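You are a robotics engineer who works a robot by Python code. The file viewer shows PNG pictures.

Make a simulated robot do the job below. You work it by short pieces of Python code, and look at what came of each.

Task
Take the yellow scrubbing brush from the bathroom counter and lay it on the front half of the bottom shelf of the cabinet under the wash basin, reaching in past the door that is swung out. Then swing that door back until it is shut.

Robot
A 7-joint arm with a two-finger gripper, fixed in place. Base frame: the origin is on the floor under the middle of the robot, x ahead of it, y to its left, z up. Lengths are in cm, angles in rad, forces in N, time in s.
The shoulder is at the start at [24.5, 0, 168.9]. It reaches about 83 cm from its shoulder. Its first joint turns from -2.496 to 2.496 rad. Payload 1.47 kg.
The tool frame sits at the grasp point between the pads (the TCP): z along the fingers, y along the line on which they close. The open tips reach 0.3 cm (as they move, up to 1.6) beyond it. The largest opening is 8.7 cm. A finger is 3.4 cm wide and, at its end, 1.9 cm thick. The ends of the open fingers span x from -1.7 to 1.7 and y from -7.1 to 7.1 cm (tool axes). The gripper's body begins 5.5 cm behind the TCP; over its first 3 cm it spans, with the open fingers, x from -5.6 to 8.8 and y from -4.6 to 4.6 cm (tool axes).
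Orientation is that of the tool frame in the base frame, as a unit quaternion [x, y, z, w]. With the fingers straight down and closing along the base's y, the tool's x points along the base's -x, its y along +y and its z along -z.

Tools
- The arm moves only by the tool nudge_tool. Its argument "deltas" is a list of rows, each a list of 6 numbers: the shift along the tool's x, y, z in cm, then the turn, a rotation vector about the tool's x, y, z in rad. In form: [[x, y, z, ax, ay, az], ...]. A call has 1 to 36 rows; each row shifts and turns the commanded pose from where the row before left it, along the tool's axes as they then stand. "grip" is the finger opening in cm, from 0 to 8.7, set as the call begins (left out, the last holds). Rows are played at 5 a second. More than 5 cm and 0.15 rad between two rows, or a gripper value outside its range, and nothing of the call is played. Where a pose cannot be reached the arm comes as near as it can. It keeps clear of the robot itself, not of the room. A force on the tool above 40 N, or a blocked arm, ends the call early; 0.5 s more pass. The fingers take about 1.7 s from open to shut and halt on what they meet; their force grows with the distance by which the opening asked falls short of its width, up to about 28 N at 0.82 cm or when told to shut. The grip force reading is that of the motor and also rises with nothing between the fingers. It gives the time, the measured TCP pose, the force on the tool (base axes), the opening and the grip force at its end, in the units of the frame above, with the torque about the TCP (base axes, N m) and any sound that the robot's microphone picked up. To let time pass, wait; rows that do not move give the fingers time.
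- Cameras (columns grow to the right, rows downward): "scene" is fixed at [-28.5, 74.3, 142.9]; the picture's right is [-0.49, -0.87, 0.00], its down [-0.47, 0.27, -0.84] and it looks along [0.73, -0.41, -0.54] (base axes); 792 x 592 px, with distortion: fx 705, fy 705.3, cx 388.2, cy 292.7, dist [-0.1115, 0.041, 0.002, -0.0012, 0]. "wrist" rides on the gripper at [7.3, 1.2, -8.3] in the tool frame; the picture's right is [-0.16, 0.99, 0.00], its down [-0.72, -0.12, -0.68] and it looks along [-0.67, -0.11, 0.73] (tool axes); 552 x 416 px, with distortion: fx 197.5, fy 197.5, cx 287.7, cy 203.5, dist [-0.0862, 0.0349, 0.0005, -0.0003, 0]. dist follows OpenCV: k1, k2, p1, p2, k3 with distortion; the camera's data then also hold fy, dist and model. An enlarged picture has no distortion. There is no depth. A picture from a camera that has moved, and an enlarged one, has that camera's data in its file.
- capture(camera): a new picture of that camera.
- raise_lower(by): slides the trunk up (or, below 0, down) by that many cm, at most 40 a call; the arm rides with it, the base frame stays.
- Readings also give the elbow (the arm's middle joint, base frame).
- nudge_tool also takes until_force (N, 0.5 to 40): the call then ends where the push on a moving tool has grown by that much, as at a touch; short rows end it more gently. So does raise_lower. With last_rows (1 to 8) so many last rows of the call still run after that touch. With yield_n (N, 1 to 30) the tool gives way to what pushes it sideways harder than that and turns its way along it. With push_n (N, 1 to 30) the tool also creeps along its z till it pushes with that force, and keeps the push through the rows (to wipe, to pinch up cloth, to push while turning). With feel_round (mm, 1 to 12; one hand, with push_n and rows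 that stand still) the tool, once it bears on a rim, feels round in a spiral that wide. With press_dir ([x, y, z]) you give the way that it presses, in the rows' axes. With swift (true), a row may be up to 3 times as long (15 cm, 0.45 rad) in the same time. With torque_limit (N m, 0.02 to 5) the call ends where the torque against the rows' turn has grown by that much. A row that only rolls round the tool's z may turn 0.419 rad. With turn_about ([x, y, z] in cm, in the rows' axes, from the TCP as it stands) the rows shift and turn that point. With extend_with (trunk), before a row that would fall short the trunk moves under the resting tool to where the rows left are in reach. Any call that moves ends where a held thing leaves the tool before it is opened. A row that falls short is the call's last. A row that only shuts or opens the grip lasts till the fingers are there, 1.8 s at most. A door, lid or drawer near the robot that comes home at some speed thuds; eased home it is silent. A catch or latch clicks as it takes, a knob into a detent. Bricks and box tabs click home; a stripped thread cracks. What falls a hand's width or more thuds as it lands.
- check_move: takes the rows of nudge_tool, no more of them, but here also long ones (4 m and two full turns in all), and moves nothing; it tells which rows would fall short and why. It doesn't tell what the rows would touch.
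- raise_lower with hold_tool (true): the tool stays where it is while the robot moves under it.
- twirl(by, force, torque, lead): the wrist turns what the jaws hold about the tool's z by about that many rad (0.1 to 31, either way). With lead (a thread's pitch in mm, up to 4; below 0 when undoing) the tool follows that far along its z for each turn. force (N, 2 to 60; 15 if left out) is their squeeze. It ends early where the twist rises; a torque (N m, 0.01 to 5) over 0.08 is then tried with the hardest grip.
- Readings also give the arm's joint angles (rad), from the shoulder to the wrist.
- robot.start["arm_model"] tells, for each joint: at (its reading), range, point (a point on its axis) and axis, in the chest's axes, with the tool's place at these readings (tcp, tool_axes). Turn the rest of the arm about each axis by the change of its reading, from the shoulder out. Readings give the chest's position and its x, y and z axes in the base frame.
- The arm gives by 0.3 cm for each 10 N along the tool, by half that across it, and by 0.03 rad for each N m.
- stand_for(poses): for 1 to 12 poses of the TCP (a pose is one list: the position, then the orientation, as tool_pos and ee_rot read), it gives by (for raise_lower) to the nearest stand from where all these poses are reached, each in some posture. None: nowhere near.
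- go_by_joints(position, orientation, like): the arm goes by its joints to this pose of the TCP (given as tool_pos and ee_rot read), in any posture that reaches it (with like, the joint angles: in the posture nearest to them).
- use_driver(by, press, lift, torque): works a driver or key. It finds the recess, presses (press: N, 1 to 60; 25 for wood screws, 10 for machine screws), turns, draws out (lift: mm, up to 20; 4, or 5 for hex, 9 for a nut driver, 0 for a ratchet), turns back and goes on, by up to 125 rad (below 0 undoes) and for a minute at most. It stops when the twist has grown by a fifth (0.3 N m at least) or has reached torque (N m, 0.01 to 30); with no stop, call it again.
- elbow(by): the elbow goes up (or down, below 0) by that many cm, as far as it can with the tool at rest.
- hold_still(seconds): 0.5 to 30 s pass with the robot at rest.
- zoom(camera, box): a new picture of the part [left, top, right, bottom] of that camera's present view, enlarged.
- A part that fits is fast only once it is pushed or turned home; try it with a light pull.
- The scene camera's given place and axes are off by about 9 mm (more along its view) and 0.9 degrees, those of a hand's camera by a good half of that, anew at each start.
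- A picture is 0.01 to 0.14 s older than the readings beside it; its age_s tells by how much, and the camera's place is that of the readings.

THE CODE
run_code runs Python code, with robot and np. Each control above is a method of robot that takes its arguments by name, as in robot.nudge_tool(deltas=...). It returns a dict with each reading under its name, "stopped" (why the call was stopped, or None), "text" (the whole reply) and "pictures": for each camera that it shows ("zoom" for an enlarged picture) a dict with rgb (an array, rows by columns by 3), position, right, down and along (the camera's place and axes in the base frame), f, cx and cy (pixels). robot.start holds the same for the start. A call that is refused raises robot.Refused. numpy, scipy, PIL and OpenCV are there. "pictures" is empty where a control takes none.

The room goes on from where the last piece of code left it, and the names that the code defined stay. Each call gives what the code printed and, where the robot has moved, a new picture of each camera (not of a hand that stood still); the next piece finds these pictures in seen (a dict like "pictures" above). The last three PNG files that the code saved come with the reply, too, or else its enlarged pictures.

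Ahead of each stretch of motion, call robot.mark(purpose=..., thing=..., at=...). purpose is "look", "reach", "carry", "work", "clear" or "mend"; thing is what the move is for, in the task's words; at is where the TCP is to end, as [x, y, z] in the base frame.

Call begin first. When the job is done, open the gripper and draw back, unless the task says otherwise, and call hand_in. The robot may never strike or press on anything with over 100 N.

Request:
begin()

```text
The code runs in /workdir/runs/start0.
t: 0.0
tool_pos: [46.15, -6.21, 110.87]
ee_rot: [0.0, 1.0, -0.001, 0.0]
force: [0.5, 0.1, 0.0]
wrist_torque: [0.0, 0.01, -0.04]
opening: 8.68
grip_force: 0.1
joint angles: [0.278, -0.065, -0.003, 0.555, -0.009, -0.677, -0.283]
elbow: [30.93, -1.71, 129.67]
trunk travel left (down, up): [-97.9, 26.1]
chest position: [0.02, -0.0, 160.59]
chest axes: [[1.0, 0.0, 0.0], [0.0, 1.0, 0.0], [0.0, 0.0, 1.0]]
at 0 s; pictures: scene, wrist
```

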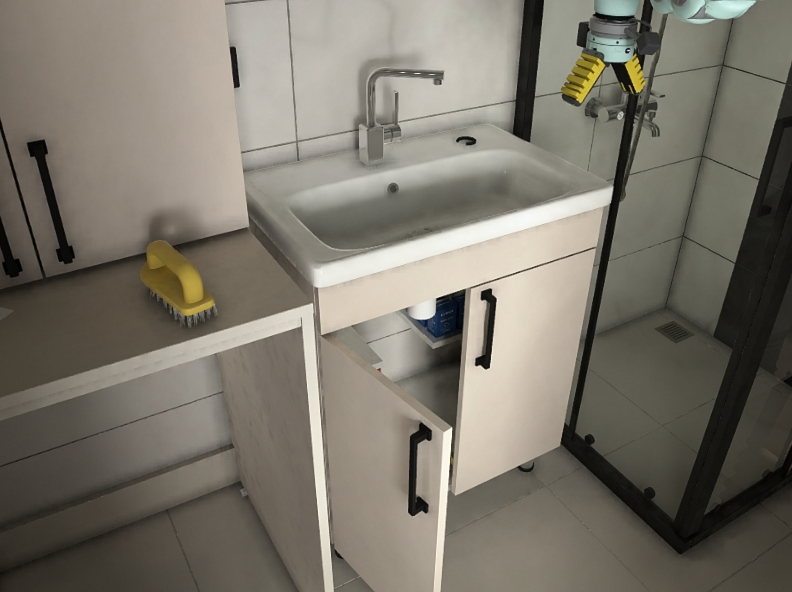

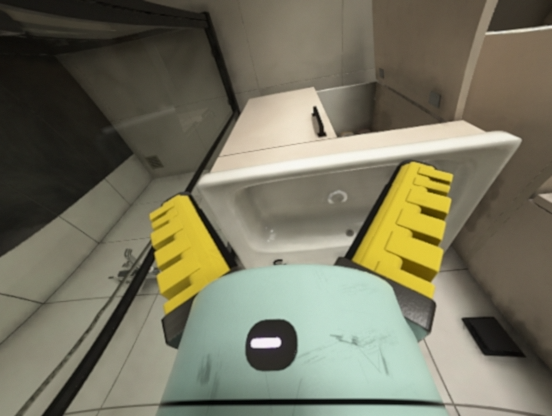

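```python
s=robot.start
for k,v in s.items():
    if k!='pictures': print(k,':',v)
for c,p in s['pictures'].items():
    print(c,{k:(v if k!='rgb' else v.shape) for k,v in p.items()})
z1=robot.zoom(camera='scene',box=[110,210,260,350])
z2=robot.zoom(camera='scene',box=[280,260,600,592])
print({k:(v if k!='rgb' else v.shape) for k,v in z1['pictures']['zoom'].items()})
z3=robot.zoom(camera='wrist',box=[276,0,552,200])
```

```text
stopped : None
text : t: 0.0
tool_pos: [46.15, -6.21, 110.87]
ee_rot: [0.0, 1.0, -0.001, 0.0]
force: [0.5, 0.1, 0.0]
wrist_torque: [0.0, 0.01, -0.04]
opening: 8.68
grip_force: 0.1
joint angles: [0.278, -0.065, -0.003, 0.555, -0.009, -0.677, -0.283]
elbow: [30.93, -1.71, 129.67]
trunk travel left (down, up): [-97.9, 26.1]
chest position: [0.02, -0.0, 160.59]
chest axes: [[1.0, 0.0, 0.0], [0.0, 1.0, 0.0], [0.0, 0.0, 1.0]]
t : 0.0
tool_pos : [46.15, -6.21, 110.87]
ee_rot : [0.0, 1.0, -0.001, 0.0]
force : [0.5, 0.1, 0.0]
wrist_torque : [0.0, 0.01, -0.04]
opening : 8.68
grip_force : 0.1
joint angles : [0.278, -0.065, -0.003, 0.555, -0.009, -0.677, -0.283]
elbow : [30.93, -1.71, 129.67]
trunk travel left (down, up) : [-97.9, 26.1]
chest position : [0.02, -0.0, 160.59]
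chest axes : [[1.0, 0.0, 0.0], [0.0, 1.0, 0.0], [0.0, 0.0, 1.0]]
arm_model : {'at': [0.27751, -0.06388, -0.00367, 0.55554, -0.00785, -0.67684, -0.28257], 'range': [[-2.46091, 2.46091], [-0.41888, 0.64577], [-0.62832, 0.62832], [-0.29671, 0.64577], [-2.86234, 2.86234], [-0.68068, 0.68068], [-3.00197, 3.00197]], 'point': [[24.5, 0.0, 8.5], [23.64, 0.25, -9.35], [21.92, 0.75, -18.57], [30.78, -1.69, -30.86], [34.82, -2.87, -28.78], [46.2, -6.17, -31.31], [46.2, -6.17, -37.31]], 'axis': [[0.0, 0.0, -1.0], [-0.8217, -2.8853, 0.0], [-1.8884, 0.5378, 0.3806], [-1.1009, -3.8454, -0.0282], [0.8605, -0.2496, 0.4442], [-0.8358, -2.8812, 0.0001], [0.0004, -0.0002, -1.0]], 'slides': [False, False, False, False, False, False, False], 'tcp': [46.21, -6.17, -49.55], 'tool_axes': [[-1.0, -0.0002, -0.0004], [-0.0002, 1.0, -0.0002], [0.0004, -0.0002, -1.0]]}
scene {'position': array([-28.5,  74.3, 142.9]), 'right': array([-0.4923, -0.8704,  0.    ]), 'down': array([-0.4742,  0.2682, -0.8386]), 'along': array([ 0.7299, -0.4128, -0.5447]), 'f': 705.0, 'cx': 388.2, 'cy': 292.7, 'fy': 705.3, 'dist': array([-0.1115,  0.041 ,  0.002 , -0.0012,  0.    ]), 'model': 'radial', 'age_s': 0.014, 'rgb': (592, 792, 3)}
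wrist {'position': array([ 38.83,  -4.99, 119.28]), 'right': array([ 0.1589,  0.9873, -0.0012]), 'down': array([ 0.7232, -0.1155,  0.681 ]), 'along': array([ 0.6722, -0.1091, -0.7322]), 'f': 197.5, 'cx': 287.7, 'cy': 203.5, 'fy': 197.5, 'dist': array([-0.0862,  0.0349,  0.0005, -0.0003,  0.    ]), 'model': 'radial', 'age_s': 0.048, 'rgb': (416, 552, 3)}
{'position': array([-28.5,  74.3, 142.9]), 'right': array([-0.4923, -0.8704,  0.    ]), 'down': array([-0.4742,  0.2682, -0.8386]), 'along': array([ 0.7299, -0.4128, -0.5447]), 'f': 2908.5, 'cx': 1245.0, 'cy': 348.2, 'age_s': 0.014, 'rgb': (588, 792, 3)}
at 0 s; pictures: 002_zoom.png, 003_zoom.png, 004_zoom.png
```

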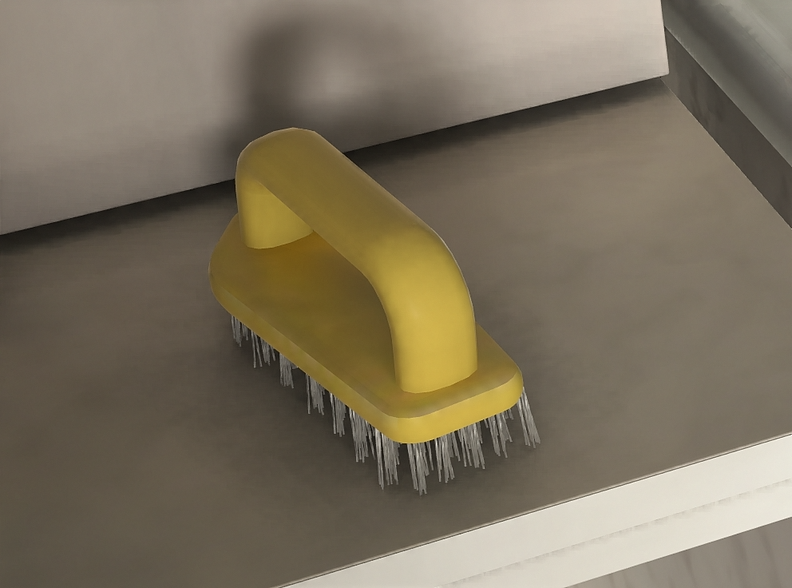

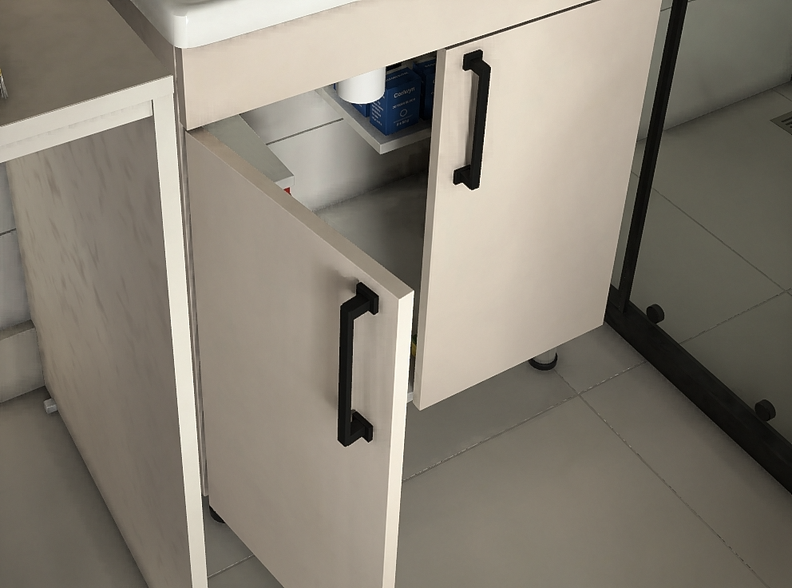

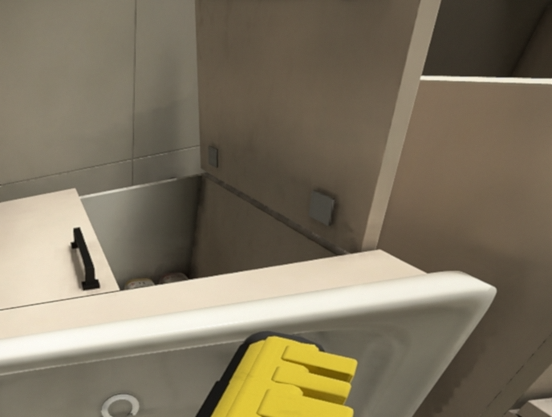

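```python
import cv2
from PIL import Image, ImageDraw
from scipy.spatial.transform import Rotation as Rot, Slerp
def ray(p,u,v):
    fx=p['f']; fy=p.get('fy',fx)
    if 'dist' in p and p['dist'] is not None:
        K=np.array([[fx,0,p['cx']],[0,fy,p['cy']],[0,0,1.]])
        x,y=cv2.undistortPointsIter(np.array([[[u,v]]],float),K,np.array(p['dist'],float),None,None,(cv2.TERM_CRITERIA_COUNT|cv2.TERM_CRITERIA_EPS,100,1e-9))[0,0]
    else:
        x=(u-p['cx'])/fx;y=(v-p['cy'])/fy
    d=np.array(p['along'])+x*np.array(p['right'])+y*np.array(p['down'])
    return np.array(p['position'],float),d/np.linalg.norm(d)
def proj(p,P):
    P=np.atleast_2d(np.array(P,float))-p['position']
    c=np.stack([P@p['right'],P@p['down'],P@p['along']],1)
    x=c[:,0]/c[:,2];y=c[:,1]/c[:,2]
    if 'dist' in p and p['dist'] is not None:
        k1,k2,p1,p2,k3=p['dist'];r2=x*x+y*y;g=1+k1*r2+k2*r2*r2+k3*r2**3
        x,y=x*g+2*p1*x*y+p2*(r2+2*x*x),y*g+p1*(r2+2*y*y)+2*p2*x*y
    return np.stack([p['f']*x+p['cx'],p.get('fy',p['f'])*y+p['cy']],1)
def tri(*obs):
    A=np.zeros((3,3));b=np.zeros(3);rs=[]
    for p,u,v in obs:
        o,d=ray(p,u,v);M=np.eye(3)-np.outer(d,d);A+=M;b+=M@o;rs.append((o,M))
    X=np.linalg.solve(A,b)
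    return X.round(2),[round(float(np.linalg.norm(M@(X-o))),2) for o,M in rs]
def hit(p,u,v,ax,val):
    o,d=ray(p,u,v);return (o+d*(val-o[ax])/d[ax]).round(2)
S0=s['pictures']['scene'];W0=s['pictures']['wrist']
Z1=z1['pictures']['zoom'];Z2=z2['pictures']['zoom'];Z3=z3['pictures']['zoom']
def show(p,name,box=None,sc=2,grid=50):
    im=Image.fromarray(p['rgb'])
    if box is None: box=[0,0,im.width,im.height]
    im=im.crop(box).resize((int((box[2]-box[0])*sc),int((box[3]-box[1])*sc)),Image.LANCZOS)
    d=ImageDraw.Draw(im)
    if grid:
        for x in range((box[0]//grid+1)*grid,box[2],grid):
            d.line([((x+.5-box[0])*sc,0),((x+.5-box[0])*sc,8)],fill=(255,0,0));d.text(((x-box[0])*sc+2,8),str(x),fill=(255,0,0))
        for y in range((box[1]//grid+1)*grid,box[3],grid):
            d.line([(0,(y+.5-box[1])*sc),(8,(y+.5-box[1])*sc)],fill=(255,0,0));d.text((10,(y-box[1])*sc-4),str(y),fill=(255,0,0))
    im.save(name)
print('right door bottom-left',tri((Z2,420,409),(Z3,76,188)))
print('right door top-left',tri((Z2,446,49),(Z3,119,290)))
print('right door bottom-right',tri((Z2,603,323),(W0,248,99)))
print('handle top',tri((Z2,474,58),(Z3,91,284)))
print('handle bottom',tri((Z2,463,176),(Z3,78,243)))
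print('apron lower left',tri((Z2,187,130),(Z3,381,250)))
print('counter corner',tri((S0,313,304),(Z3,552,82)))
print('shower corner',tri((S0,682,553),(W0,208,12)))
print('basin left corner',tri((S0,313,270),(W0,521,140)))
print('basin right corner',tri((S0,612,186),(W0,200,180)))
show(W0,'a.png',sc=2.5)
show(S0,'b.png',sc=1.8)
```

```text
right door bottom-left (array([62.83,  4.16, 11.13]), [0.03, 0.03])
right door top-left (array([62.89,  4.2 , 69.81]), [0.11, 0.11])
right door bottom-right (array([ 63.43, -29.61,  10.11]), [0.22, 0.22])
handle top (array([62.28,  0.68, 67.88]), [0.05, 0.05])
handle bottom (array([62.4 ,  0.63, 50.81]), [0.04, 0.04])
apron lower left (array([62.46, 36.09, 70.49]), [0.08, 0.08])
counter corner (array([49.57, 38.93, 81.5 ]), [4.85, 4.85])
shower corner (array([ 27.38, -39.35,  -0.23]), [0.03, 0.03])
basin left corner (array([61.64, 37.12, 84.27]), [0.12, 0.12])
basin right corner (array([ 60.31, -27.33,  85.47]), [0.22, 0.22])
at 0 s; pictures: a.png, b.png
```

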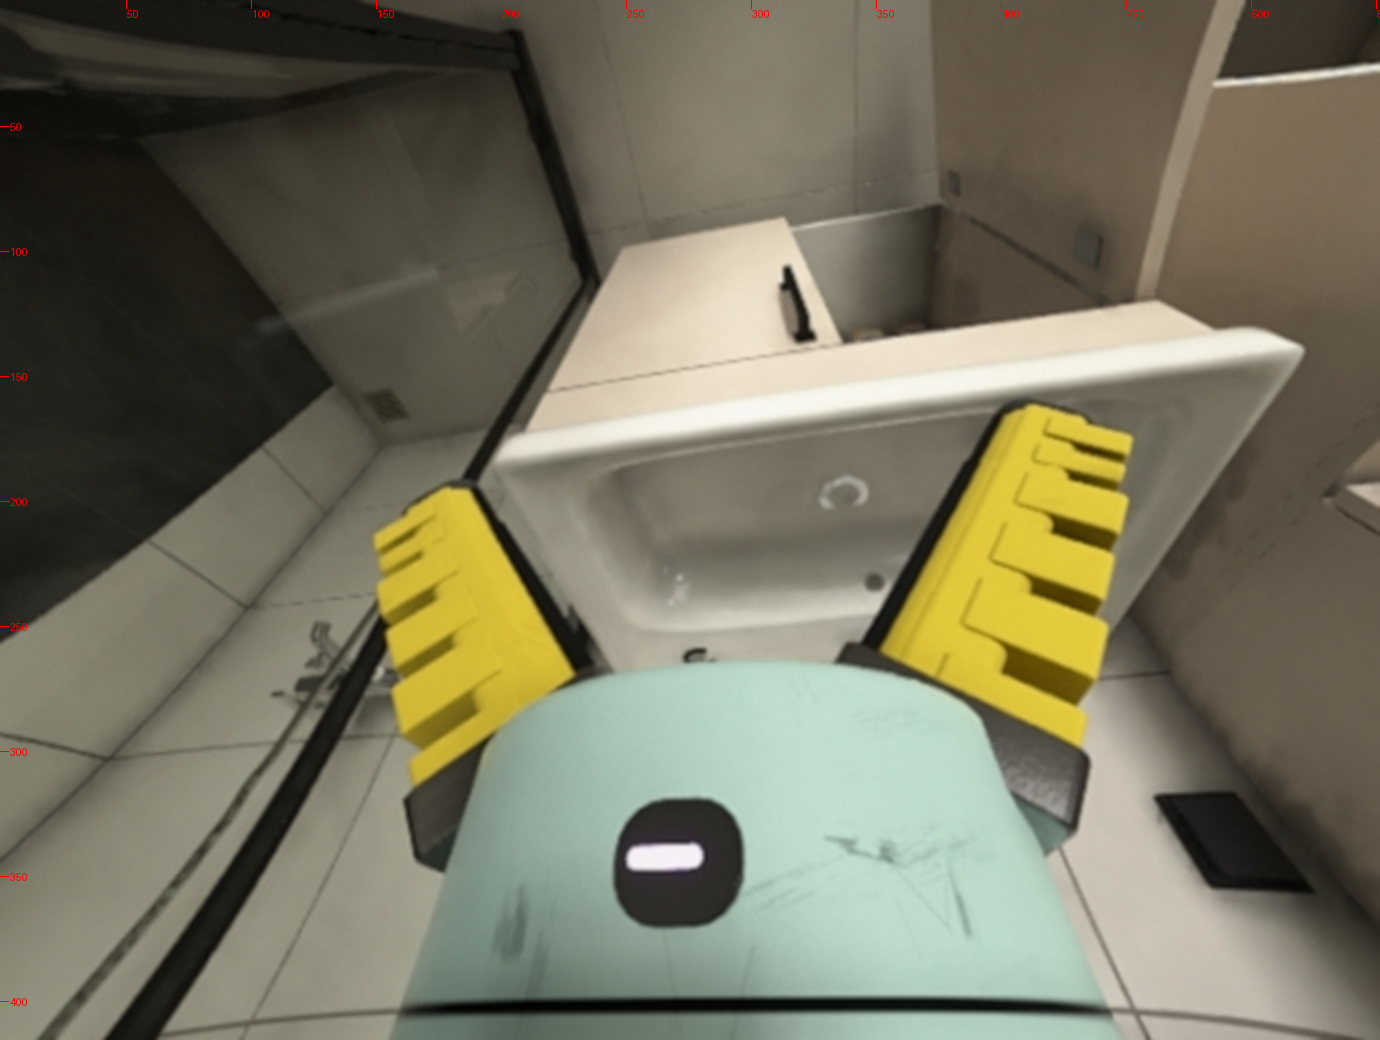

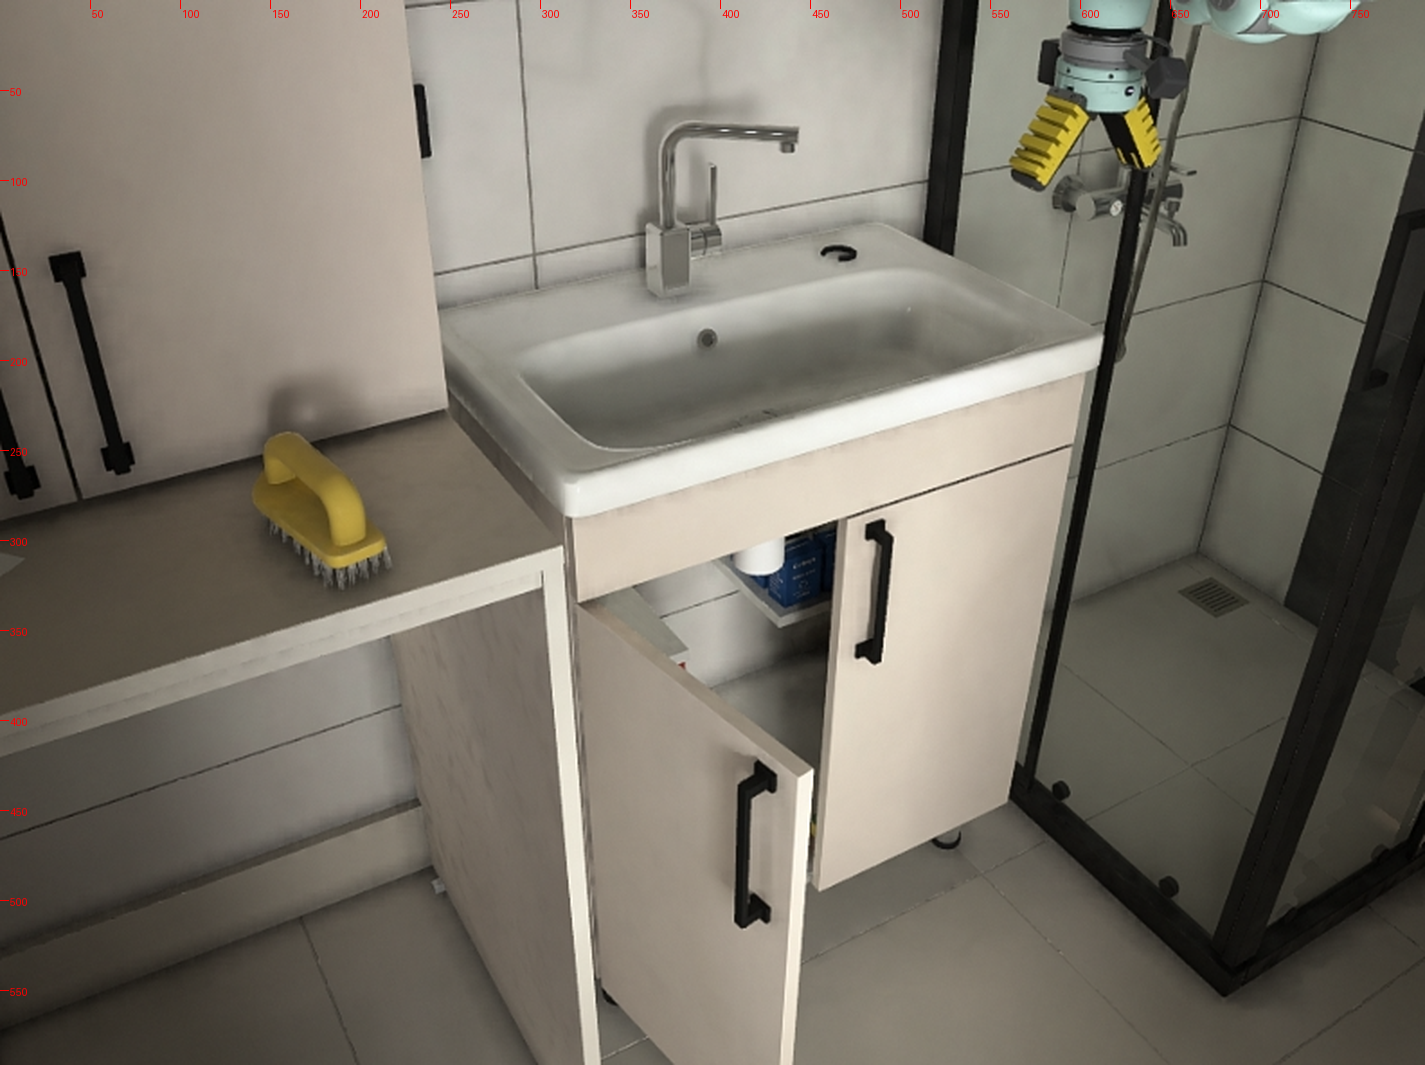

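```python
def plane(p,a,b):
    o,d1=ray(p,*a);_,d2=ray(p,*b);n=np.cross(d1,d2);return o,n/np.linalg.norm(n)
def hitplane(p,u,v,pl):
    o,d=ray(p,u,v);return (o+d*((pl[0]-o)@pl[1])/(d@pl[1])).round(2)
pl=plane(Z3,(421,79),(551,83))
print('counter front edge',hitplane(Z2,172,76,pl),hitplane(Z2,0,125,pl), hitplane(S0,0,398,pl))
for z in (84,86,88,90,92):
    print(z,'corner',hit(Z2,172,76,2,z),hit(S0,0,398,2,z),'wrist',hit(Z3,421,79,2,z),hit(Z3,551,83,2,z),'back',hit(Z1,665,78,2,z))
print('door top corners at z=70',hit(Z2,413,291,2,70),hit(Z2,399,298,2,70),hit(Z2,188,131,2,70),hit(Z2,200,127,2,70))
print('door top wrist',hit(Z3,362,250,2,70),hit(Z3,376,249,2,70),hit(Z3,421,0,2,70),hit(Z3,440,0,2,70))
print('shelf front', hit(Z3,80,196,0,64.6),hit(Z3,201,175,0,64.6))
print('items', [hit(Z3,140,281,2,z) for z in (13,20,25,30)],[hit(Z3,172,276,2,z) for z in (13,20,25,30)])
z4=robot.zoom(camera='scene',box=[330,280,480,400])
z5=robot.zoom(camera='wrist',box=[305,70,397,145])
z6=robot.zoom(camera='scene',box=[400,420,520,510])
```

```text
counter front edge [47.78 43.3  88.04] [50.31 57.   86.46] [55.53 85.33 82.5 ]
84 corner [53.39 41.02 84.  ] [53.44 85.06 84.  ] wrist [43.86 21.98 84.  ] [45.52 31.   84.  ] back [81.54 40.97 84.  ]
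86 corner [50.61 42.15 86.  ] [50.66 84.69 86.  ] wrist [43.58 20.45 86.  ] [45.14 28.96 86.  ] back [77.81 42.1  86.  ]
88 corner [47.83 43.28 88.  ] [47.88 84.33 88.  ] wrist [43.29 18.92 88.  ] [44.76 26.92 88.  ] back [74.07 43.23 88.  ]
90 corner [45.05 44.41 90.  ] [45.1  83.96 90.  ] wrist [43.  17.4 90. ] [44.38 24.88 90.  ] back [70.33 44.37 90.  ]
92 corner [42.27 45.54 92.  ] [42.31 83.59 92.  ] wrist [42.72 15.87 92.  ] [44.   22.84 92.  ] back [66.6 45.5 92. ]
door top corners at z=70 [32.87 28.85 70.  ] [32.75 30.34 70.  ] [62.99 35.82 70.  ] [63.01 34.47 70.  ]
door top wrist [62.24 34.07 70.  ] [62.38 35.74 70.  ] [40.2  29.89 70.  ] [40.46 31.53 70.  ]
shelf front [64.6   4.99 11.84] [64.6  33.91 12.41]
items [array([88.54, 20.52, 13.  ]), array([85.27, 18.84, 20.  ]), array([82.93, 17.64, 25.  ]), array([80.59, 16.44, 30.  ])] [array([88.5 , 29.38, 13.  ]), array([85.23, 27.12, 20.  ]), array([82.89, 25.5 , 25.  ]), array([80.56, 23.88, 30.  ])]
at 0 s; pictures: 005_zoom.png, 006_zoom.png, 007_zoom.png
```

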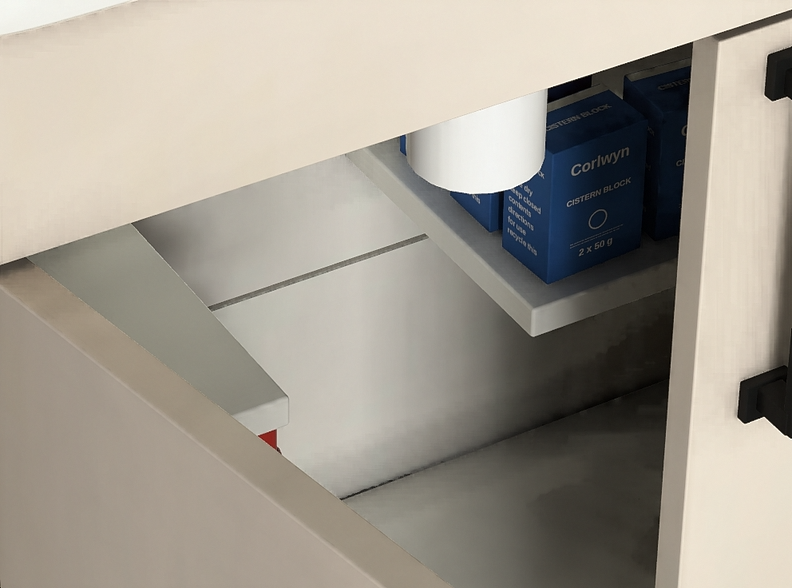

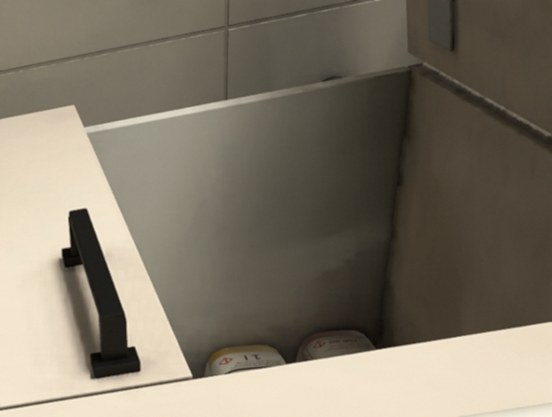

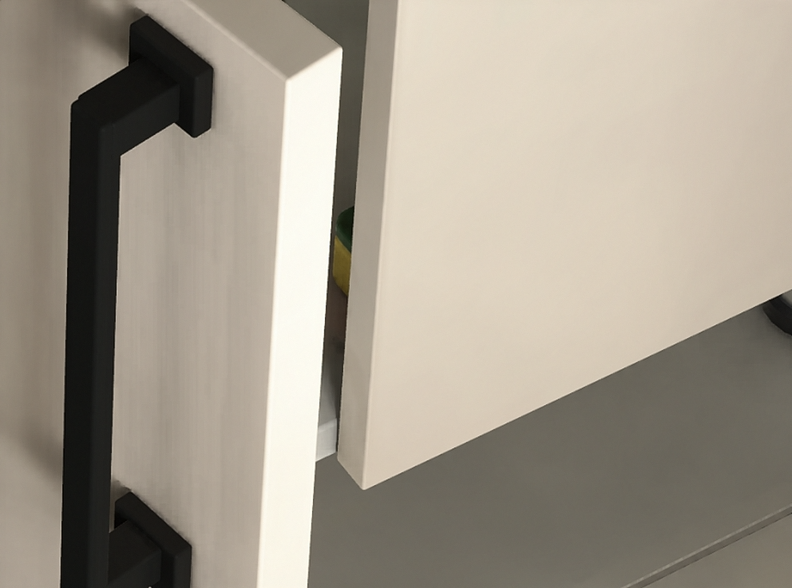

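```python
Z4=z4['pictures']['zoom'];Z5=z5['pictures']['zoom'];Z6=z6['pictures']['zoom']
for z in (87,88,89):
    print(z,[hit(Z1,*q,2,z) for q in [(238,344),(385,489),(421,494),(538,445)]])
print('base top', [hit(Z1,*q,2,91.7) for q in [(211,270),(385,412),(420,415),(515,378),(480,325)]])
for z in (95,96,97): print('handle top',z,[hit(Z1,*q,2,z) for q in [(285,140),(415,238)]])
for z in (38,42,46,50):
    print('upper shelf',z,hit(Z4,288,397,2,z),hit(Z4,531,307,2,z))
print('back of the bottom shelf',hit(Z4,342,498,2,12.6),hit(Z4,665,381,2,12.6))
print('shelf front top', hit(Z6,326,424,0,64.6), hit(Z5,90,133,0,64.6), hit(Z5,410,70,0,64.6), hitplane(Z6,326,423,plane(Z5,(90,133),(410,70))))
def Rtool(yaw,pitch,roll=0):
    R0=np.array([[-1,0,0],[0,1,0],[0,0,-1.]])
    return Rot.from_euler('z',yaw,degrees=True)*Rot.from_euler('y',-pitch,degrees=True)*Rot.from_matrix(R0)*Rot.from_euler('z',roll,degrees=True)
def pose(p,R): return [float(x) for x in p]+[float(x) for x in R.as_quat()]
r=robot.stand_for(poses=[pose([74,17,20],Rtool(10,45))]);print(r)
r=robot.check_move(deltas=[[-5,50,5,0,0,0]]);print(r)
```

```text
87 [array([64.17, 62.8 , 87.  ]), array([52.92, 60.69, 87.  ]), array([52.06, 59.75, 87.  ]), array([52.9 , 55.53, 87.  ])]
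88 [array([62.52, 63.  , 88.  ]), array([51.46, 60.94, 88.  ]), array([50.62, 60.01, 88.  ]), array([51.44, 55.86, 88.  ])]
89 [array([60.86, 63.21, 89.  ]), array([50.01, 61.18, 89.  ]), array([49.18, 60.27, 89.  ]), array([49.98, 56.2 , 89.  ])]
base top [array([61.48, 63.46, 91.7 ]), array([50.16, 60.7 , 91.7 ]), array([49.45, 59.8 , 91.7 ]), array([50.03, 56.57, 91.7 ]), array([53.64, 56.6 , 91.7 ])]
handle top 95 [array([63.05, 60.  , 95.  ]), array([54.46, 58.  , 95.  ])]
handle top 96 [array([61.14, 60.3 , 96.  ]), array([52.73, 58.34, 96.  ])]
handle top 97 [array([59.23, 60.6 , 97.  ]), array([51.  , 58.68, 97.  ])]
upper shelf 38 [86.63 10.6  38.  ] [86.92 -3.59 38.  ]
upper shelf 42 [82.24 13.03 42.  ] [82.52 -0.62 42.  ]
upper shelf 46 [77.85 15.46 46.  ] [78.12  2.35 46.  ]
upper shelf 50 [73.46 17.89 50.  ] [73.72  5.32 50.  ]
back of the bottom shelf [104.77  -2.99  12.6 ] [104.57 -25.53  12.6 ]
shelf front top [64.6   4.79 13.04] [64.6   5.   14.46] [64.6  33.99 12.5 ] [65.13  4.4  12.35]
{'stopped': None, 'text': 'by: None', 'by': None, 'pictures': {}}
{'stopped': None, 'text': "would fall short: row 1 (row 1: the arm can't take that pose from this posture; short by 11.0 cm and 0.0 rad; no clear posture reaches the last pose from here; with extend_with the robot looks for a place from which the rows are in reach)", 'would fall short': "row 1 (row 1: the arm can't take that pose from this posture; short by 11.0 cm and 0.0 rad; no clear posture reaches the last pose from here; with extend_with the robot looks for a place from which the rows are in reach)", 'pictures': {}}
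at 0 s; pictures: scene, wrist
```

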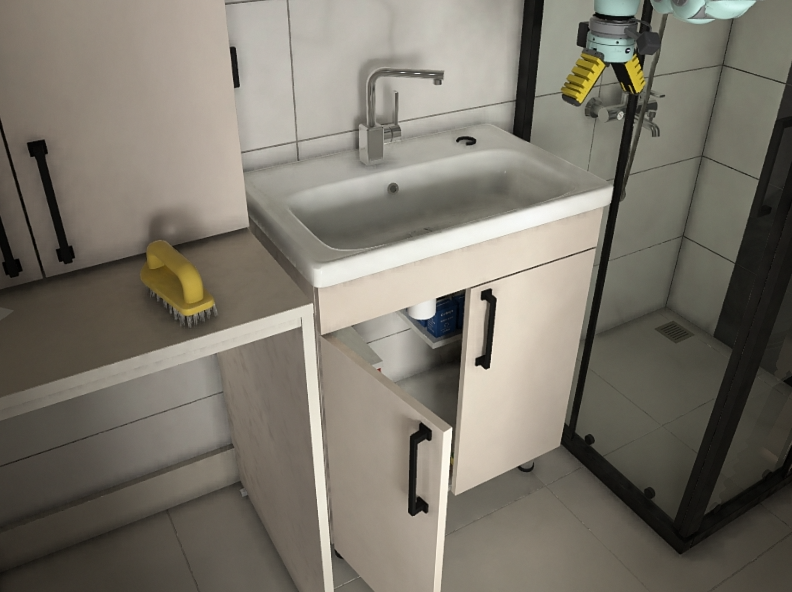

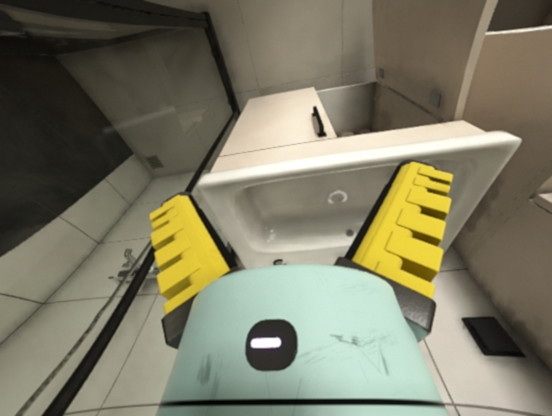

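```python
import time
t0=time.time()
print('place')
for x in (70,72,74):
    for y in (14,):
        print(x,y,[(p,robot.stand_for(poses=[pose([x,y,19.5],Rtool(15,p))])['by']) for p in (20,30,40,50,60,70,80)])
print('pick')
for yaw in (12,30,45,60,80,102):
    print(yaw,[(p,robot.stand_for(poses=[pose([56.5,59.3,94.5],Rtool(yaw,p))])['by']) for p in (0,20,30,40,50,60,70,80)])
print(time.time()-t0)
```

```text
place
70 14 [(20, None), (30, None), (40, None), (50, None), (60, None), (70, None), (80, None)]
72 14 [(20, None), (30, None), (40, None), (50, None), (60, None), (70, None), (80, None)]
74 14 [(20, None), (30, None), (40, None), (50, None), (60, None), (70, None), (80, None)]
pick
12 [(0, None), (20, None), (30, None), (40, None), (50, None), (60, None), (70, None), (80, None)]
30 [(0, None), (20, None), (30, None), (40, None), (50, None), (60, None), (70, None), (80, -60.0)]
45 [(0, None), (20, None), (30, None), (40, None), (50, None), (60, -60.0), (70, -60.0), (80, -60.0)]
60 [(0, None), (20, None), (30, None), (40, None), (50, None), (60, -60.0), (70, -60.0), (80, -60.0)]
80 [(0, None), (20, None), (30, None), (40, None), (50, None), (60, -60.0), (70, -60.0), (80, -60.0)]
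102 [(0, None), (20, None), (30, None), (40, None), (50, None), (60, None), (70, None), (80, None)]
4.074108839035034
at 0 s; pictures: scene, wrist
```

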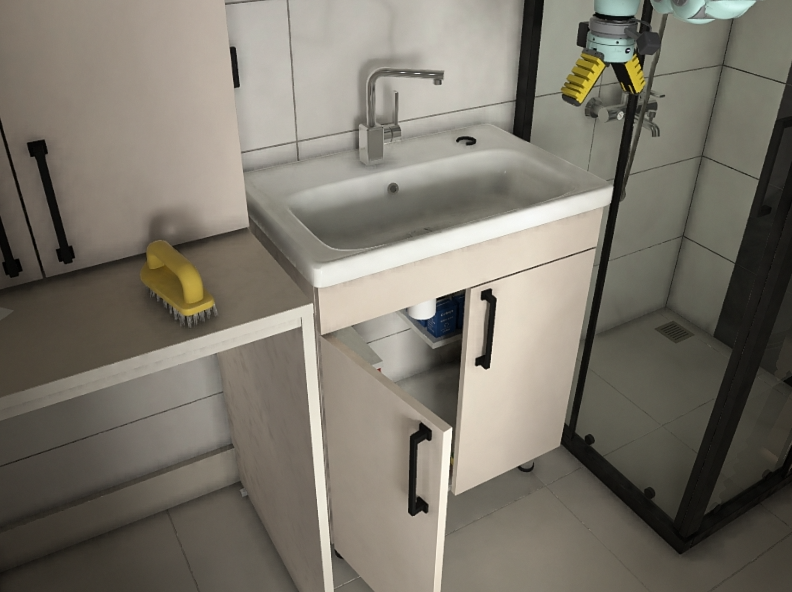

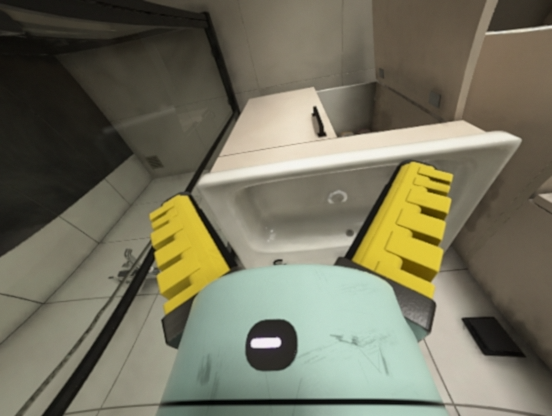

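```python
print('place (z+97)')
for x in (70,72,74,76):
    for y in (14,):
        print(x,y,[(p,robot.stand_for(poses=[pose([x,y,19.5+97],Rtool(15,p))])['by']) for p in (0,10,20,30,40,50,60,70,80)])
print('pick (z+50)')
for yaw in (12,30,45,60,80,102):
    print(yaw,[(p,robot.stand_for(poses=[pose([56.5,59.3,94.5+50],Rtool(yaw,p))])['by']) for p in (0,20,30,40,50,60,70,80,90)])
am=s['arm_model']
q0=np.array(am['at']);rng=np.array(am['range']);PT=np.array(am['point']);AX=np.array(am['axis']);T0=np.array(am['tcp']);RT0=np.array(am['tool_axes']).T
def fk(q,h=160.59,pts=False):
    R=np.eye(3);t=np.zeros(3);P=[]
    for i in range(7):
        P.append(R@PT[i]+t)
        Ri=Rot.from_rotvec(AX[i]*(q[i]-q0[i])).as_matrix()
        t=t+R@(PT[i]-Ri@PT[i]);R=R@Ri
    off=np.array([0,0,h])
    if pts: return np.array(P+[R@T0+t])+off
    return R@T0+t+off,R@RT0
print(fk(np.zeros(7),pts=True).round(1),fk(np.zeros(7))[1].round(2))
print(fk(np.array([0,0.52,0,0,0,0,0]),pts=True).round(1))
```

```text
place (z+97)
70 14 [(0, -20.0), (10, -10.0), (20, -10.0), (30, -10.0), (40, -10.0), (50, -10.0), (60, -10.0), (70, -10.0), (80, -10.0)]
72 14 [(0, -20.0), (10, -20.0), (20, -10.0), (30, -10.0), (40, -10.0), (50, -10.0), (60, -10.0), (70, -10.0), (80, -10.0)]
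74 14 [(0, None), (10, -20.0), (20, -10.0), (30, -10.0), (40, -10.0), (50, -10.0), (60, -10.0), (70, -10.0), (80, -10.0)]
76 14 [(0, None), (10, -20.0), (20, -20.0), (30, -10.0), (40, -10.0), (50, -10.0), (60, -10.0), (70, -10.0), (80, -20.0)]
pick (z+50)
12 [(0, None), (20, None), (30, None), (40, None), (50, None), (60, None), (70, None), (80, None), (90, None)]
30 [(0, None), (20, None), (30, None), (40, None), (50, None), (60, None), (70, None), (80, -10.0), (90, -10.0)]
45 [(0, None), (20, None), (30, None), (40, None), (50, None), (60, -10.0), (70, -10.0), (80, -10.0), (90, -10.0)]
60 [(0, None), (20, None), (30, None), (40, None), (50, None), (60, -10.0), (70, -10.0), (80, -10.0), (90, -10.0)]
80 [(0, None), (20, None), (30, None), (40, None), (50, None), (60, -10.0), (70, -10.0), (80, -10.0), (90, -20.0)]
102 [(0, None), (20, None), (30, None), (40, None), (50, None), (60, None), (70, None), (80, None), (90, None)]
[[ 24.5   0.  169.1]
 [ 23.6   0.  151.2]
 [ 23.6   0.  141.8]
 [ 35.    0.  131.5]
 [ 35.    0.  126.8]
 [ 27.4   0.  117.3]
 [ 27.4   0.  111.3]
 [ 27.4   0.   99.1]] [[-1. -0.  0.]
 [-0.  1. -0.]
 [-0. -0. -1.]]
[[ 24.5   0.  169.1]
 [ 23.6   0.  151.2]
 [ 33.    0.  151.1]
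 [ 43.4   0.  162.4]
 [ 48.1   0.  162.3]
 [ 57.5   0.  154.7]
 [ 63.5   0.  154.6]
 [ 75.8   0.  154.5]]
at 0 s; pictures: scene, wrist
```

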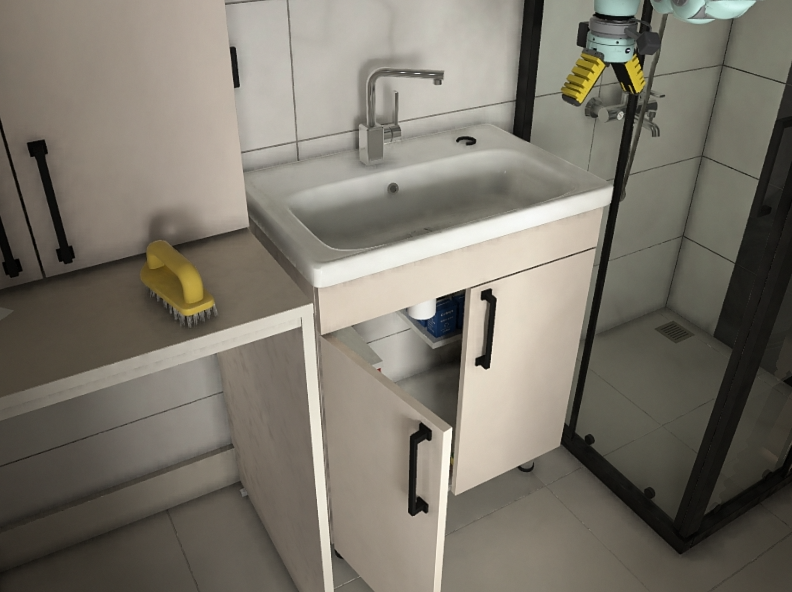

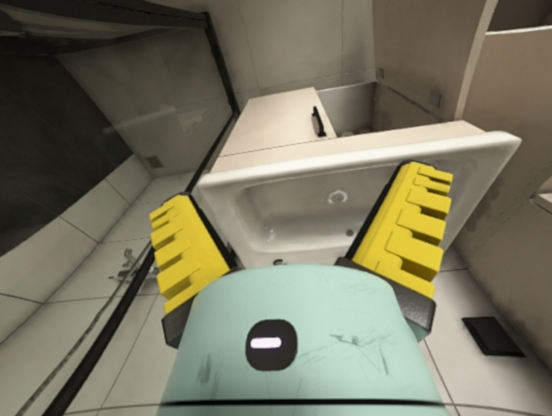

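```python
from scipy.optimize import least_squares
def ik(p,R,h,qi,margin=0.0,w=20,reg=1e-3):
    Rm=R.as_matrix()
    def f(q):
        a,B=fk(q,h)
        return np.r_[a-p,w*Rot.from_matrix(B@Rm.T).as_rotvec(),reg*(q-qi)*np.linalg.norm(AX,axis=1)]
    lo=rng[:,0]+margin;hi=rng[:,1]-margin
    r=least_squares(f,np.clip(qi,lo+1e-6,hi-1e-6),bounds=(lo,hi))
    return r.x,np.linalg.norm(r.fun[:3]),np.linalg.norm(r.fun[3:6])/w
for q4 in np.linspace(-0.29,0.3,13):
    P=fk(np.array([0,0,0,q4,0,0,0]),pts=True);print(round(q4,2),np.linalg.norm(P[5]-P[1]).round(2),end=' | ')
print()
for q5 in (0,1,1.57,2,2.5,2.86):
    print(q5,max((np.linalg.norm(np.subtract(*fk(np.array([0,0,0,q4,q5,0,0]),pts=True)[[5,1]])).round(2),round(q4,2)) for q4 in np.linspace(-.29,.64,40)))
cur=s
def rel(p,R,p0=None,R0=None):
    p0=np.array(cur['tool_pos']) if p0 is None else np.array(p0)
    R0=Rot.from_quat(cur['ee_rot']) if R0 is None else R0
    return [float(x) for x in np.r_[R0.inv().apply(np.array(p,float)-p0),(R0.inv()*R).as_rotvec()]]
for x,y in ((70,12),(72,14)):
  for p in (30,45,55,65):
    print(x,y,p,robot.check_move(deltas=[rel([x,y,19.5+97.9],Rtool(15,p))])['text'])
```

```text
-0.29 19.05 | -0.24 22.11 | -0.19 25.01 | -0.14 27.72 | -0.09 30.19 | -0.04 32.39 | 0.01 34.29 | 0.05 35.89 | 0.1 37.15 | 0.15 38.06 | 0.2 38.62 | 0.25 38.81 | 0.3 38.64 | 
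0 (np.float64(38.81), np.float64(0.26))
1 (np.float64(38.03), np.float64(0.21))
1.57 (np.float64(37.69), np.float64(0.14))
2 (np.float64(37.89), np.float64(0.07))
2.5 (np.float64(38.42), np.float64(0.02))
2.86 (np.float64(38.72), np.float64(0.02))
70 12 30 every row is in reach
70 12 45 every row is in reach
70 12 55 every row is in reach
70 12 65 every row is in reach
72 14 30 every row is in reach
72 14 45 every row is in reach
72 14 55 every row is in reach
72 14 65 every row is in reach
at 0 s; pictures: scene, wrist
```

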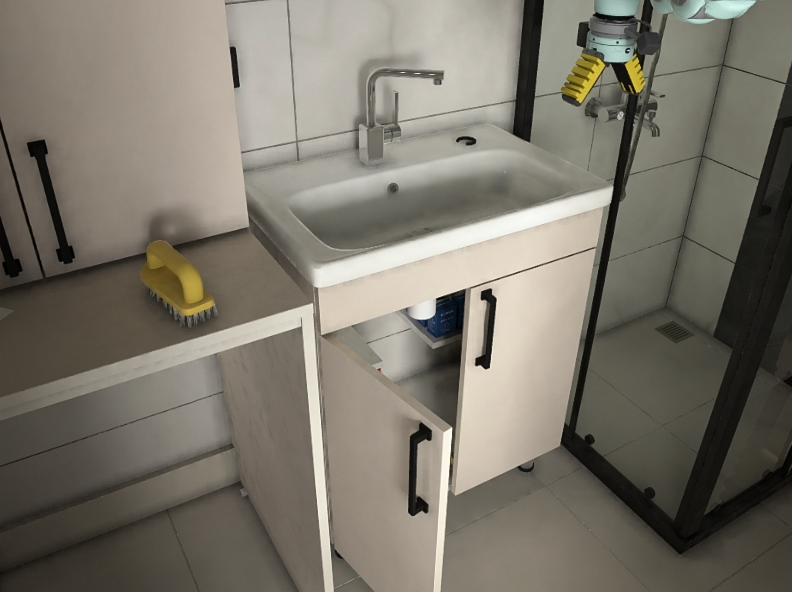

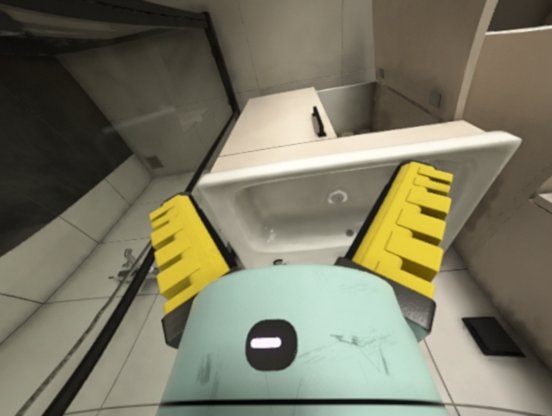

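```python
def _rx(a):c,s_=np.cos(a),np.sin(a);return np.array([[1,0,0],[0,c,-s_],[0,s_,c]])
def _ry(a):c,s_=np.cos(a),np.sin(a);return np.array([[c,0,s_],[0,1,0],[-s_,0,c]])
def _rz(a):c,s_=np.cos(a),np.sin(a);return np.array([[c,-s_,0],[s_,c,0],[0,0,1]])
RD=np.diag([-1.,1,-1])
def fk(q,h=160.59,pts=False):
    R=_rz(-q[0]);p=np.array([24.5,0,h]);P=[p+[0,0,8.5],p]
    seq=[(_ry(-q[1]),4.7)]*3+[(_rx(-q[2]),4.7)]*2+[(_ry(-q[3]),4.7)]*4+[(_rz(-q[4]),4.82),(_ry(-q[5]),4.7),(_ry(-q[5]),4.7),(_ry(-q[5]),6.0),(_rz(-q[6]),12.24)]
    for Ri,L in seq:
        R=R@Ri;p=p-L*R[:,2];P.append(p)
    if pts: return np.array(P)
    return p,R@RD
print(fk(q0,0,True).round(2)[[3,5,9,10,13,14,15]],fk(q0,0)[1].round(4))
def ikh(p,R,qi,hi_=100,margin=0.0,w=20,hb=(62.7,186)):
    Rm=R.as_matrix()
    def f(x):
        a,B=fk(x[:7],x[7])
        return np.r_[a-p,w*Rot.from_matrix(B@Rm.T).as_rotvec(),1e-3*(x[:7]-qi),1e-4*(x[7]-hi_)]
    lo=np.r_[rng[:,0]+margin,hb[0]];hi=np.r_[rng[:,1]-margin,hb[1]]
    r=least_squares(f,np.clip(np.r_[qi,hi_],lo+1e-6,hi-1e-6),bounds=(lo,hi),x_scale=[1,.3,.5,.25,1,.3,1,30])
    return r.x,np.linalg.norm(r.fun[:3]),np.linalg.norm(r.fun[3:6])/w
# max reach along azimuth 62deg for each orientation
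def maxreach(R,az,qi):
    Rm=R.as_matrix();u=np.array([np.cos(az),np.sin(az),0]);v=np.array([-u[1],u[0],0])
    def f(q):
        a,B=fk(q,0);a=a-[24.5,0,0]
        return np.r_[0.02*(a@u-90),a@v,100*Rot.from_matrix(B@Rm.T).as_rotvec()]
    r=least_squares(f,qi,bounds=(rng[:,0],rng[:,1]));a,_=fk(r.x,0)
    return round((a-[24.5,0,0])@u,1),round(a[2],1),r.x.round(2)
for yaw in (12,20,30,40,50):
    print(yaw,[(p,)+tuple(float(x) for x in maxreach(Rtool(yaw,p),np.radians(62.5),np.array([-1.2,.55,0,0,-1.,-.3,1.]))[:2]) for p in (40,50,60,70,80,90)])
print([np.hypot(x-24.5,y).round(1) for x,y in ((52,58.3),(54,58.8),(56.5,59.3))])
```

```text
[[ 23.64   0.25  -9.35]
 [ 21.92   0.75 -18.58]
 [ 30.78  -1.69 -30.88]
 [ 34.83  -2.87 -28.8 ]
 [ 46.21  -6.17 -31.34]
 [ 46.21  -6.17 -37.34]
 [ 46.21  -6.17 -49.58]] [[-1.e+00 -2.e-04  0.e+00]
 [-2.e-04  1.e+00  2.e-04]
 [-0.e+00  2.e-04 -1.e+00]]
12 [(40, 58.6, -19.5), (50, 59.7, -16.9), (60, 60.6, -13.9), (70, 61.3, -10.5), (80, 61.6, -7.0), (90, 61.8, -3.3)]
20 [(40, 60.2, -19.5), (50, 61.7, -16.8), (60, 63.0, -13.8), (70, 63.8, -10.5), (80, 64.4, -7.0), (90, 64.5, -3.3)]
30 [(40, 61.9, -19.4), (50, 63.9, -16.8), (60, 65.4, -13.8), (70, 66.6, -10.4), (80, 67.3, -6.9), (90, 67.5, -3.3)]
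40 [(40, 63.3, -19.3), (50, 65.5, -16.7), (60, 67.4, -13.7), (70, 68.7, -10.4), (80, 69.5, -6.9), (90, 69.8, -3.3)]
50 [(40, 64.2, -19.3), (50, 66.6, -16.7), (60, 68.6, -13.7), (70, 70.1, -10.4), (80, 71.0, -6.9), (90, 71.3, -3.3)]
[np.float64(64.5), np.float64(65.8), np.float64(67.4)]
at 0 s; pictures: none, as the robot has not moved
```

```python
def follow(way,q,n=8,verbose=True):
    # way: list of (pos,R,h)
    out=[]
    for (p0,R0,h0),(p1,R1,h1) in zip(way[:-1],way[1:]):
        sl=Slerp([0,1],Rot.concatenate([R0,R1]));worst=0
        for t in np.linspace(0,1,n+1)[1:]:
            p=np.array(p0)*(1-t)+np.array(p1)*t;h=h0*(1-t)+h1*t
            q,e,er=ik(p,sl(t),h,q,margin=0.005,reg=0.3);q,e,er=ik(p,sl(t),h,q,margin=0.005,reg=0.05);worst=max(worst,e);out.append((q,h))
        if verbose: print(np.round(p1,1),round(h1,1),'q',q.round(2),'err',round(e,2),round(er,3),'worst',round(worst,2))
    return out
Rg=Rtool(40,58)
way=[([46.15,-6.21,110.87],Rtool(0,0),160.6),([48,43,115],Rg,160.6),([48,43,115],Rg,120.6),([48,43,104],Rg,109.6),([51,55.5,100],Rg,109.6),([55,58.9,94.6],Rg,109.6),([54,57,100],Rg,109.6),
 ([48,30,98],Rtool(30,58),109.6),([47,10,78],Rtool(15,58),109.6),([47,10,32],Rtool(15,58),63.6),([65,15,24],Rtool(15,58),63.6),([72,17,22],Rtool(15,58),63.6),([72,17,19],Rtool(15,58),63.6)]
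o=follow(way,q0)
for p in (45,50,55,58,62):
    print(p,[ (x,round(ik([x,16,18.5],Rtool(16,p),62.8,o[-1][0])[1],2)) for x in (72,74,76,78,80)])
print(robot.check_move(deltas=[rel([48,43,115],Rg)])['text'])
```

```text
[ 48  43 115] 160.6 q [-1.21  0.12 -0.05  0.27 -0.93 -0.22  1.04] err 0.0 0.0 worst 0.0
[ 48  43 115] 120.6 q [-1.29  0.34 -0.16  0.51 -0.89 -0.66 -0.07] err 0.0 0.0 worst 0.0
[ 48  43 104] 109.6 q [-1.29  0.34 -0.16  0.51 -0.89 -0.66 -0.07] err 0.0 0.0 worst 0.0
[ 51.   55.5 100. ] 109.6 q [-1.19  0.43 -0.11  0.26 -0.62 -0.48  0.45] err 0.0 0.0 worst 0.0
[55.  58.9 94.6] 109.6 q [-1.19  0.5  -0.04  0.08 -0.59 -0.33  0.68] err 0.0 0.0 worst 0.0
[ 54  57 100] 109.6 q [-1.15  0.48 -0.08  0.18 -0.55 -0.43  0.51] err 0.0 0.0 worst 0.0
[48 30 98] 109.6 q [-1.41  0.27 -0.42  0.64 -1.61 -0.53 -0.42] err 0.81 0.046 worst 0.81
[47 10 78] 109.6 q [-1.4  -0.25 -0.23  0.64 -1.29 -0.32  1.02] err 3.81 0.182 worst 4.7
[47 10 32] 63.6 q [-1.4  -0.25 -0.23  0.64 -1.29 -0.32  1.02] err 3.81 0.182 worst 3.81
[65 15 24] 63.6 q [-0.37 -0.01 -0.07  0.48 -0.22 -0.28  0.08] err 0.0 0.0 worst 3.05
[72 17 22] 63.6 q [-0.32  0.1  -0.06  0.34 -0.22 -0.21  0.14] err 0.0 0.0 worst 0.0
[72 17 19] 63.6 q [-0.31  0.11 -0.05  0.29 -0.27 -0.16  0.2 ] err 0.0 0.0 worst 0.0
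45 [(72, np.float64(0.0)), (74, np.float64(0.0)), (76, np.float64(0.0)), (78, np.float64(0.0)), (80, np.float64(0.0))]
50 [(72, np.float64(0.0)), (74, np.float64(0.0)), (76, np.float64(0.0)), (78, np.float64(0.0)), (80, np.float64(0.0))]
55 [(72, np.float64(0.0)), (74, np.float64(0.0)), (76, np.float64(0.0)), (78, np.float64(0.0)), (80, np.float64(0.0))]
58 [(72, np.float64(0.0)), (74, np.float64(0.0)), (76, np.float64(0.0)), (78, np.float64(0.0)), (80, np.float64(0.0))]
62 [(72, np.float64(0.0)), (74, np.float64(0.0)), (76, np.float64(0.0)), (78, np.float64(0.0)), (80, np.float64(0.0))]
every row is in reach
at 0 s; pictures: scene, wrist
```

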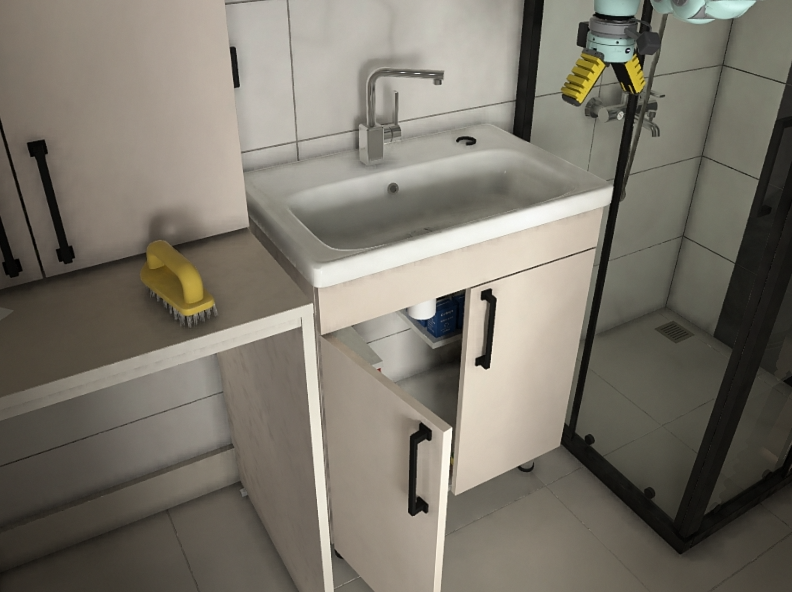

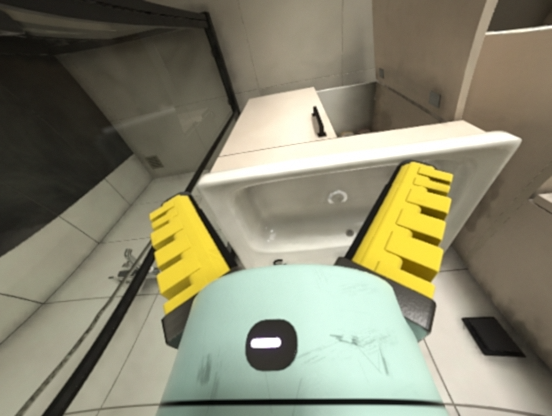

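```python
from scipy.interpolate import PchipInterpolator
def path(way,vmax=4.0,wmax=0.11,start=None,minrows=3):
    # smooth path through waypoints [(pos,R)], eased at both ends -> rows
    p0=np.array(cur['tool_pos'],float) if start is None else np.array(start[0],float)
    R0=Rot.from_quat(cur['ee_rot']) if start is None else start[1]
    X=np.array([np.r_[p0,0,0,0]]+[np.r_[np.array(p,float),(R*R0.inv()).as_rotvec()] for p,R in way])
    d=np.maximum(np.linalg.norm(np.diff(X[:,:3],axis=0),axis=1)/vmax,np.linalg.norm(np.diff(X[:,3:],axis=0),axis=1)/wmax)
    u=np.r_[0,np.cumsum(d)];f=PchipInterpolator(u,X)
    n=max(minrows,int(np.ceil(u[-1]))+2)
    w=np.ones(n)
    if n>=5: w[[0,-1]]=.3;w[[1,-2]]=.7
    elif n>=3: w[[0,-1]]=.6
    Y=f(np.r_[0,np.cumsum(w)]/w.sum()*u[-1])
    ps=[(y[:3],Rot.from_rotvec(y[3:])*R0) for y in Y]
    return [rel(b[0],b[1],a[0],a[1]) for a,b in zip(ps[:-1],ps[1:])],ps
def rep(r):
    global cur
    cur=r
    print({k:r.get(k) for k in ('stopped','t','tool_pos','ee_rot','force','wrist_torque','opening','grip_force','joint angles','elbow','chest position')})
    ex=[k for k in r if k not in ('stopped','t','tool_pos','ee_rot','force','wrist_torque','opening','grip_force','joint angles','elbow','chest position','text','pictures','chest axes')]
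    print({k:r[k] for k in ex})
    return r
rows,ps=path([([48,46,120],Rg)])
print(len(rows),robot.check_move(deltas=rows)['text'])
robot.mark(purpose='reach',thing='yellow scrubbing brush',at=[55,58.9,94.6])
r=rep(robot.nudge_tool(deltas=rows))
print(fk(np.array(r['joint angles']),r['chest position'][2])[0])
```

```text
16 every row is in reach
{'stopped': None, 't': 3.9, 'tool_pos': [48.05, 46.06, 120.04], 'ee_rot': [-0.3, 0.821, 0.167, 0.457], 'force': [-0.2, -0.8, 0.1], 'wrist_torque': [0.01, 0.0, -0.03], 'opening': 8.68, 'grip_force': 0.1, 'joint angles': [-1.154, 0.145, -0.122, 0.291, -0.897, -0.264, 0.826], 'elbow': [28.43, 19.74, 131.82], 'chest position': [0.02, -0.0, 160.59]}
{"joints allow a turn about the tool's z of": [2.094, -4.189], 'trunk travel left (down, up)': [-97.9, 26.1]}
[ 48.01637652  46.08647444 120.18545529]
at 4 s; pictures: scene, wrist
```

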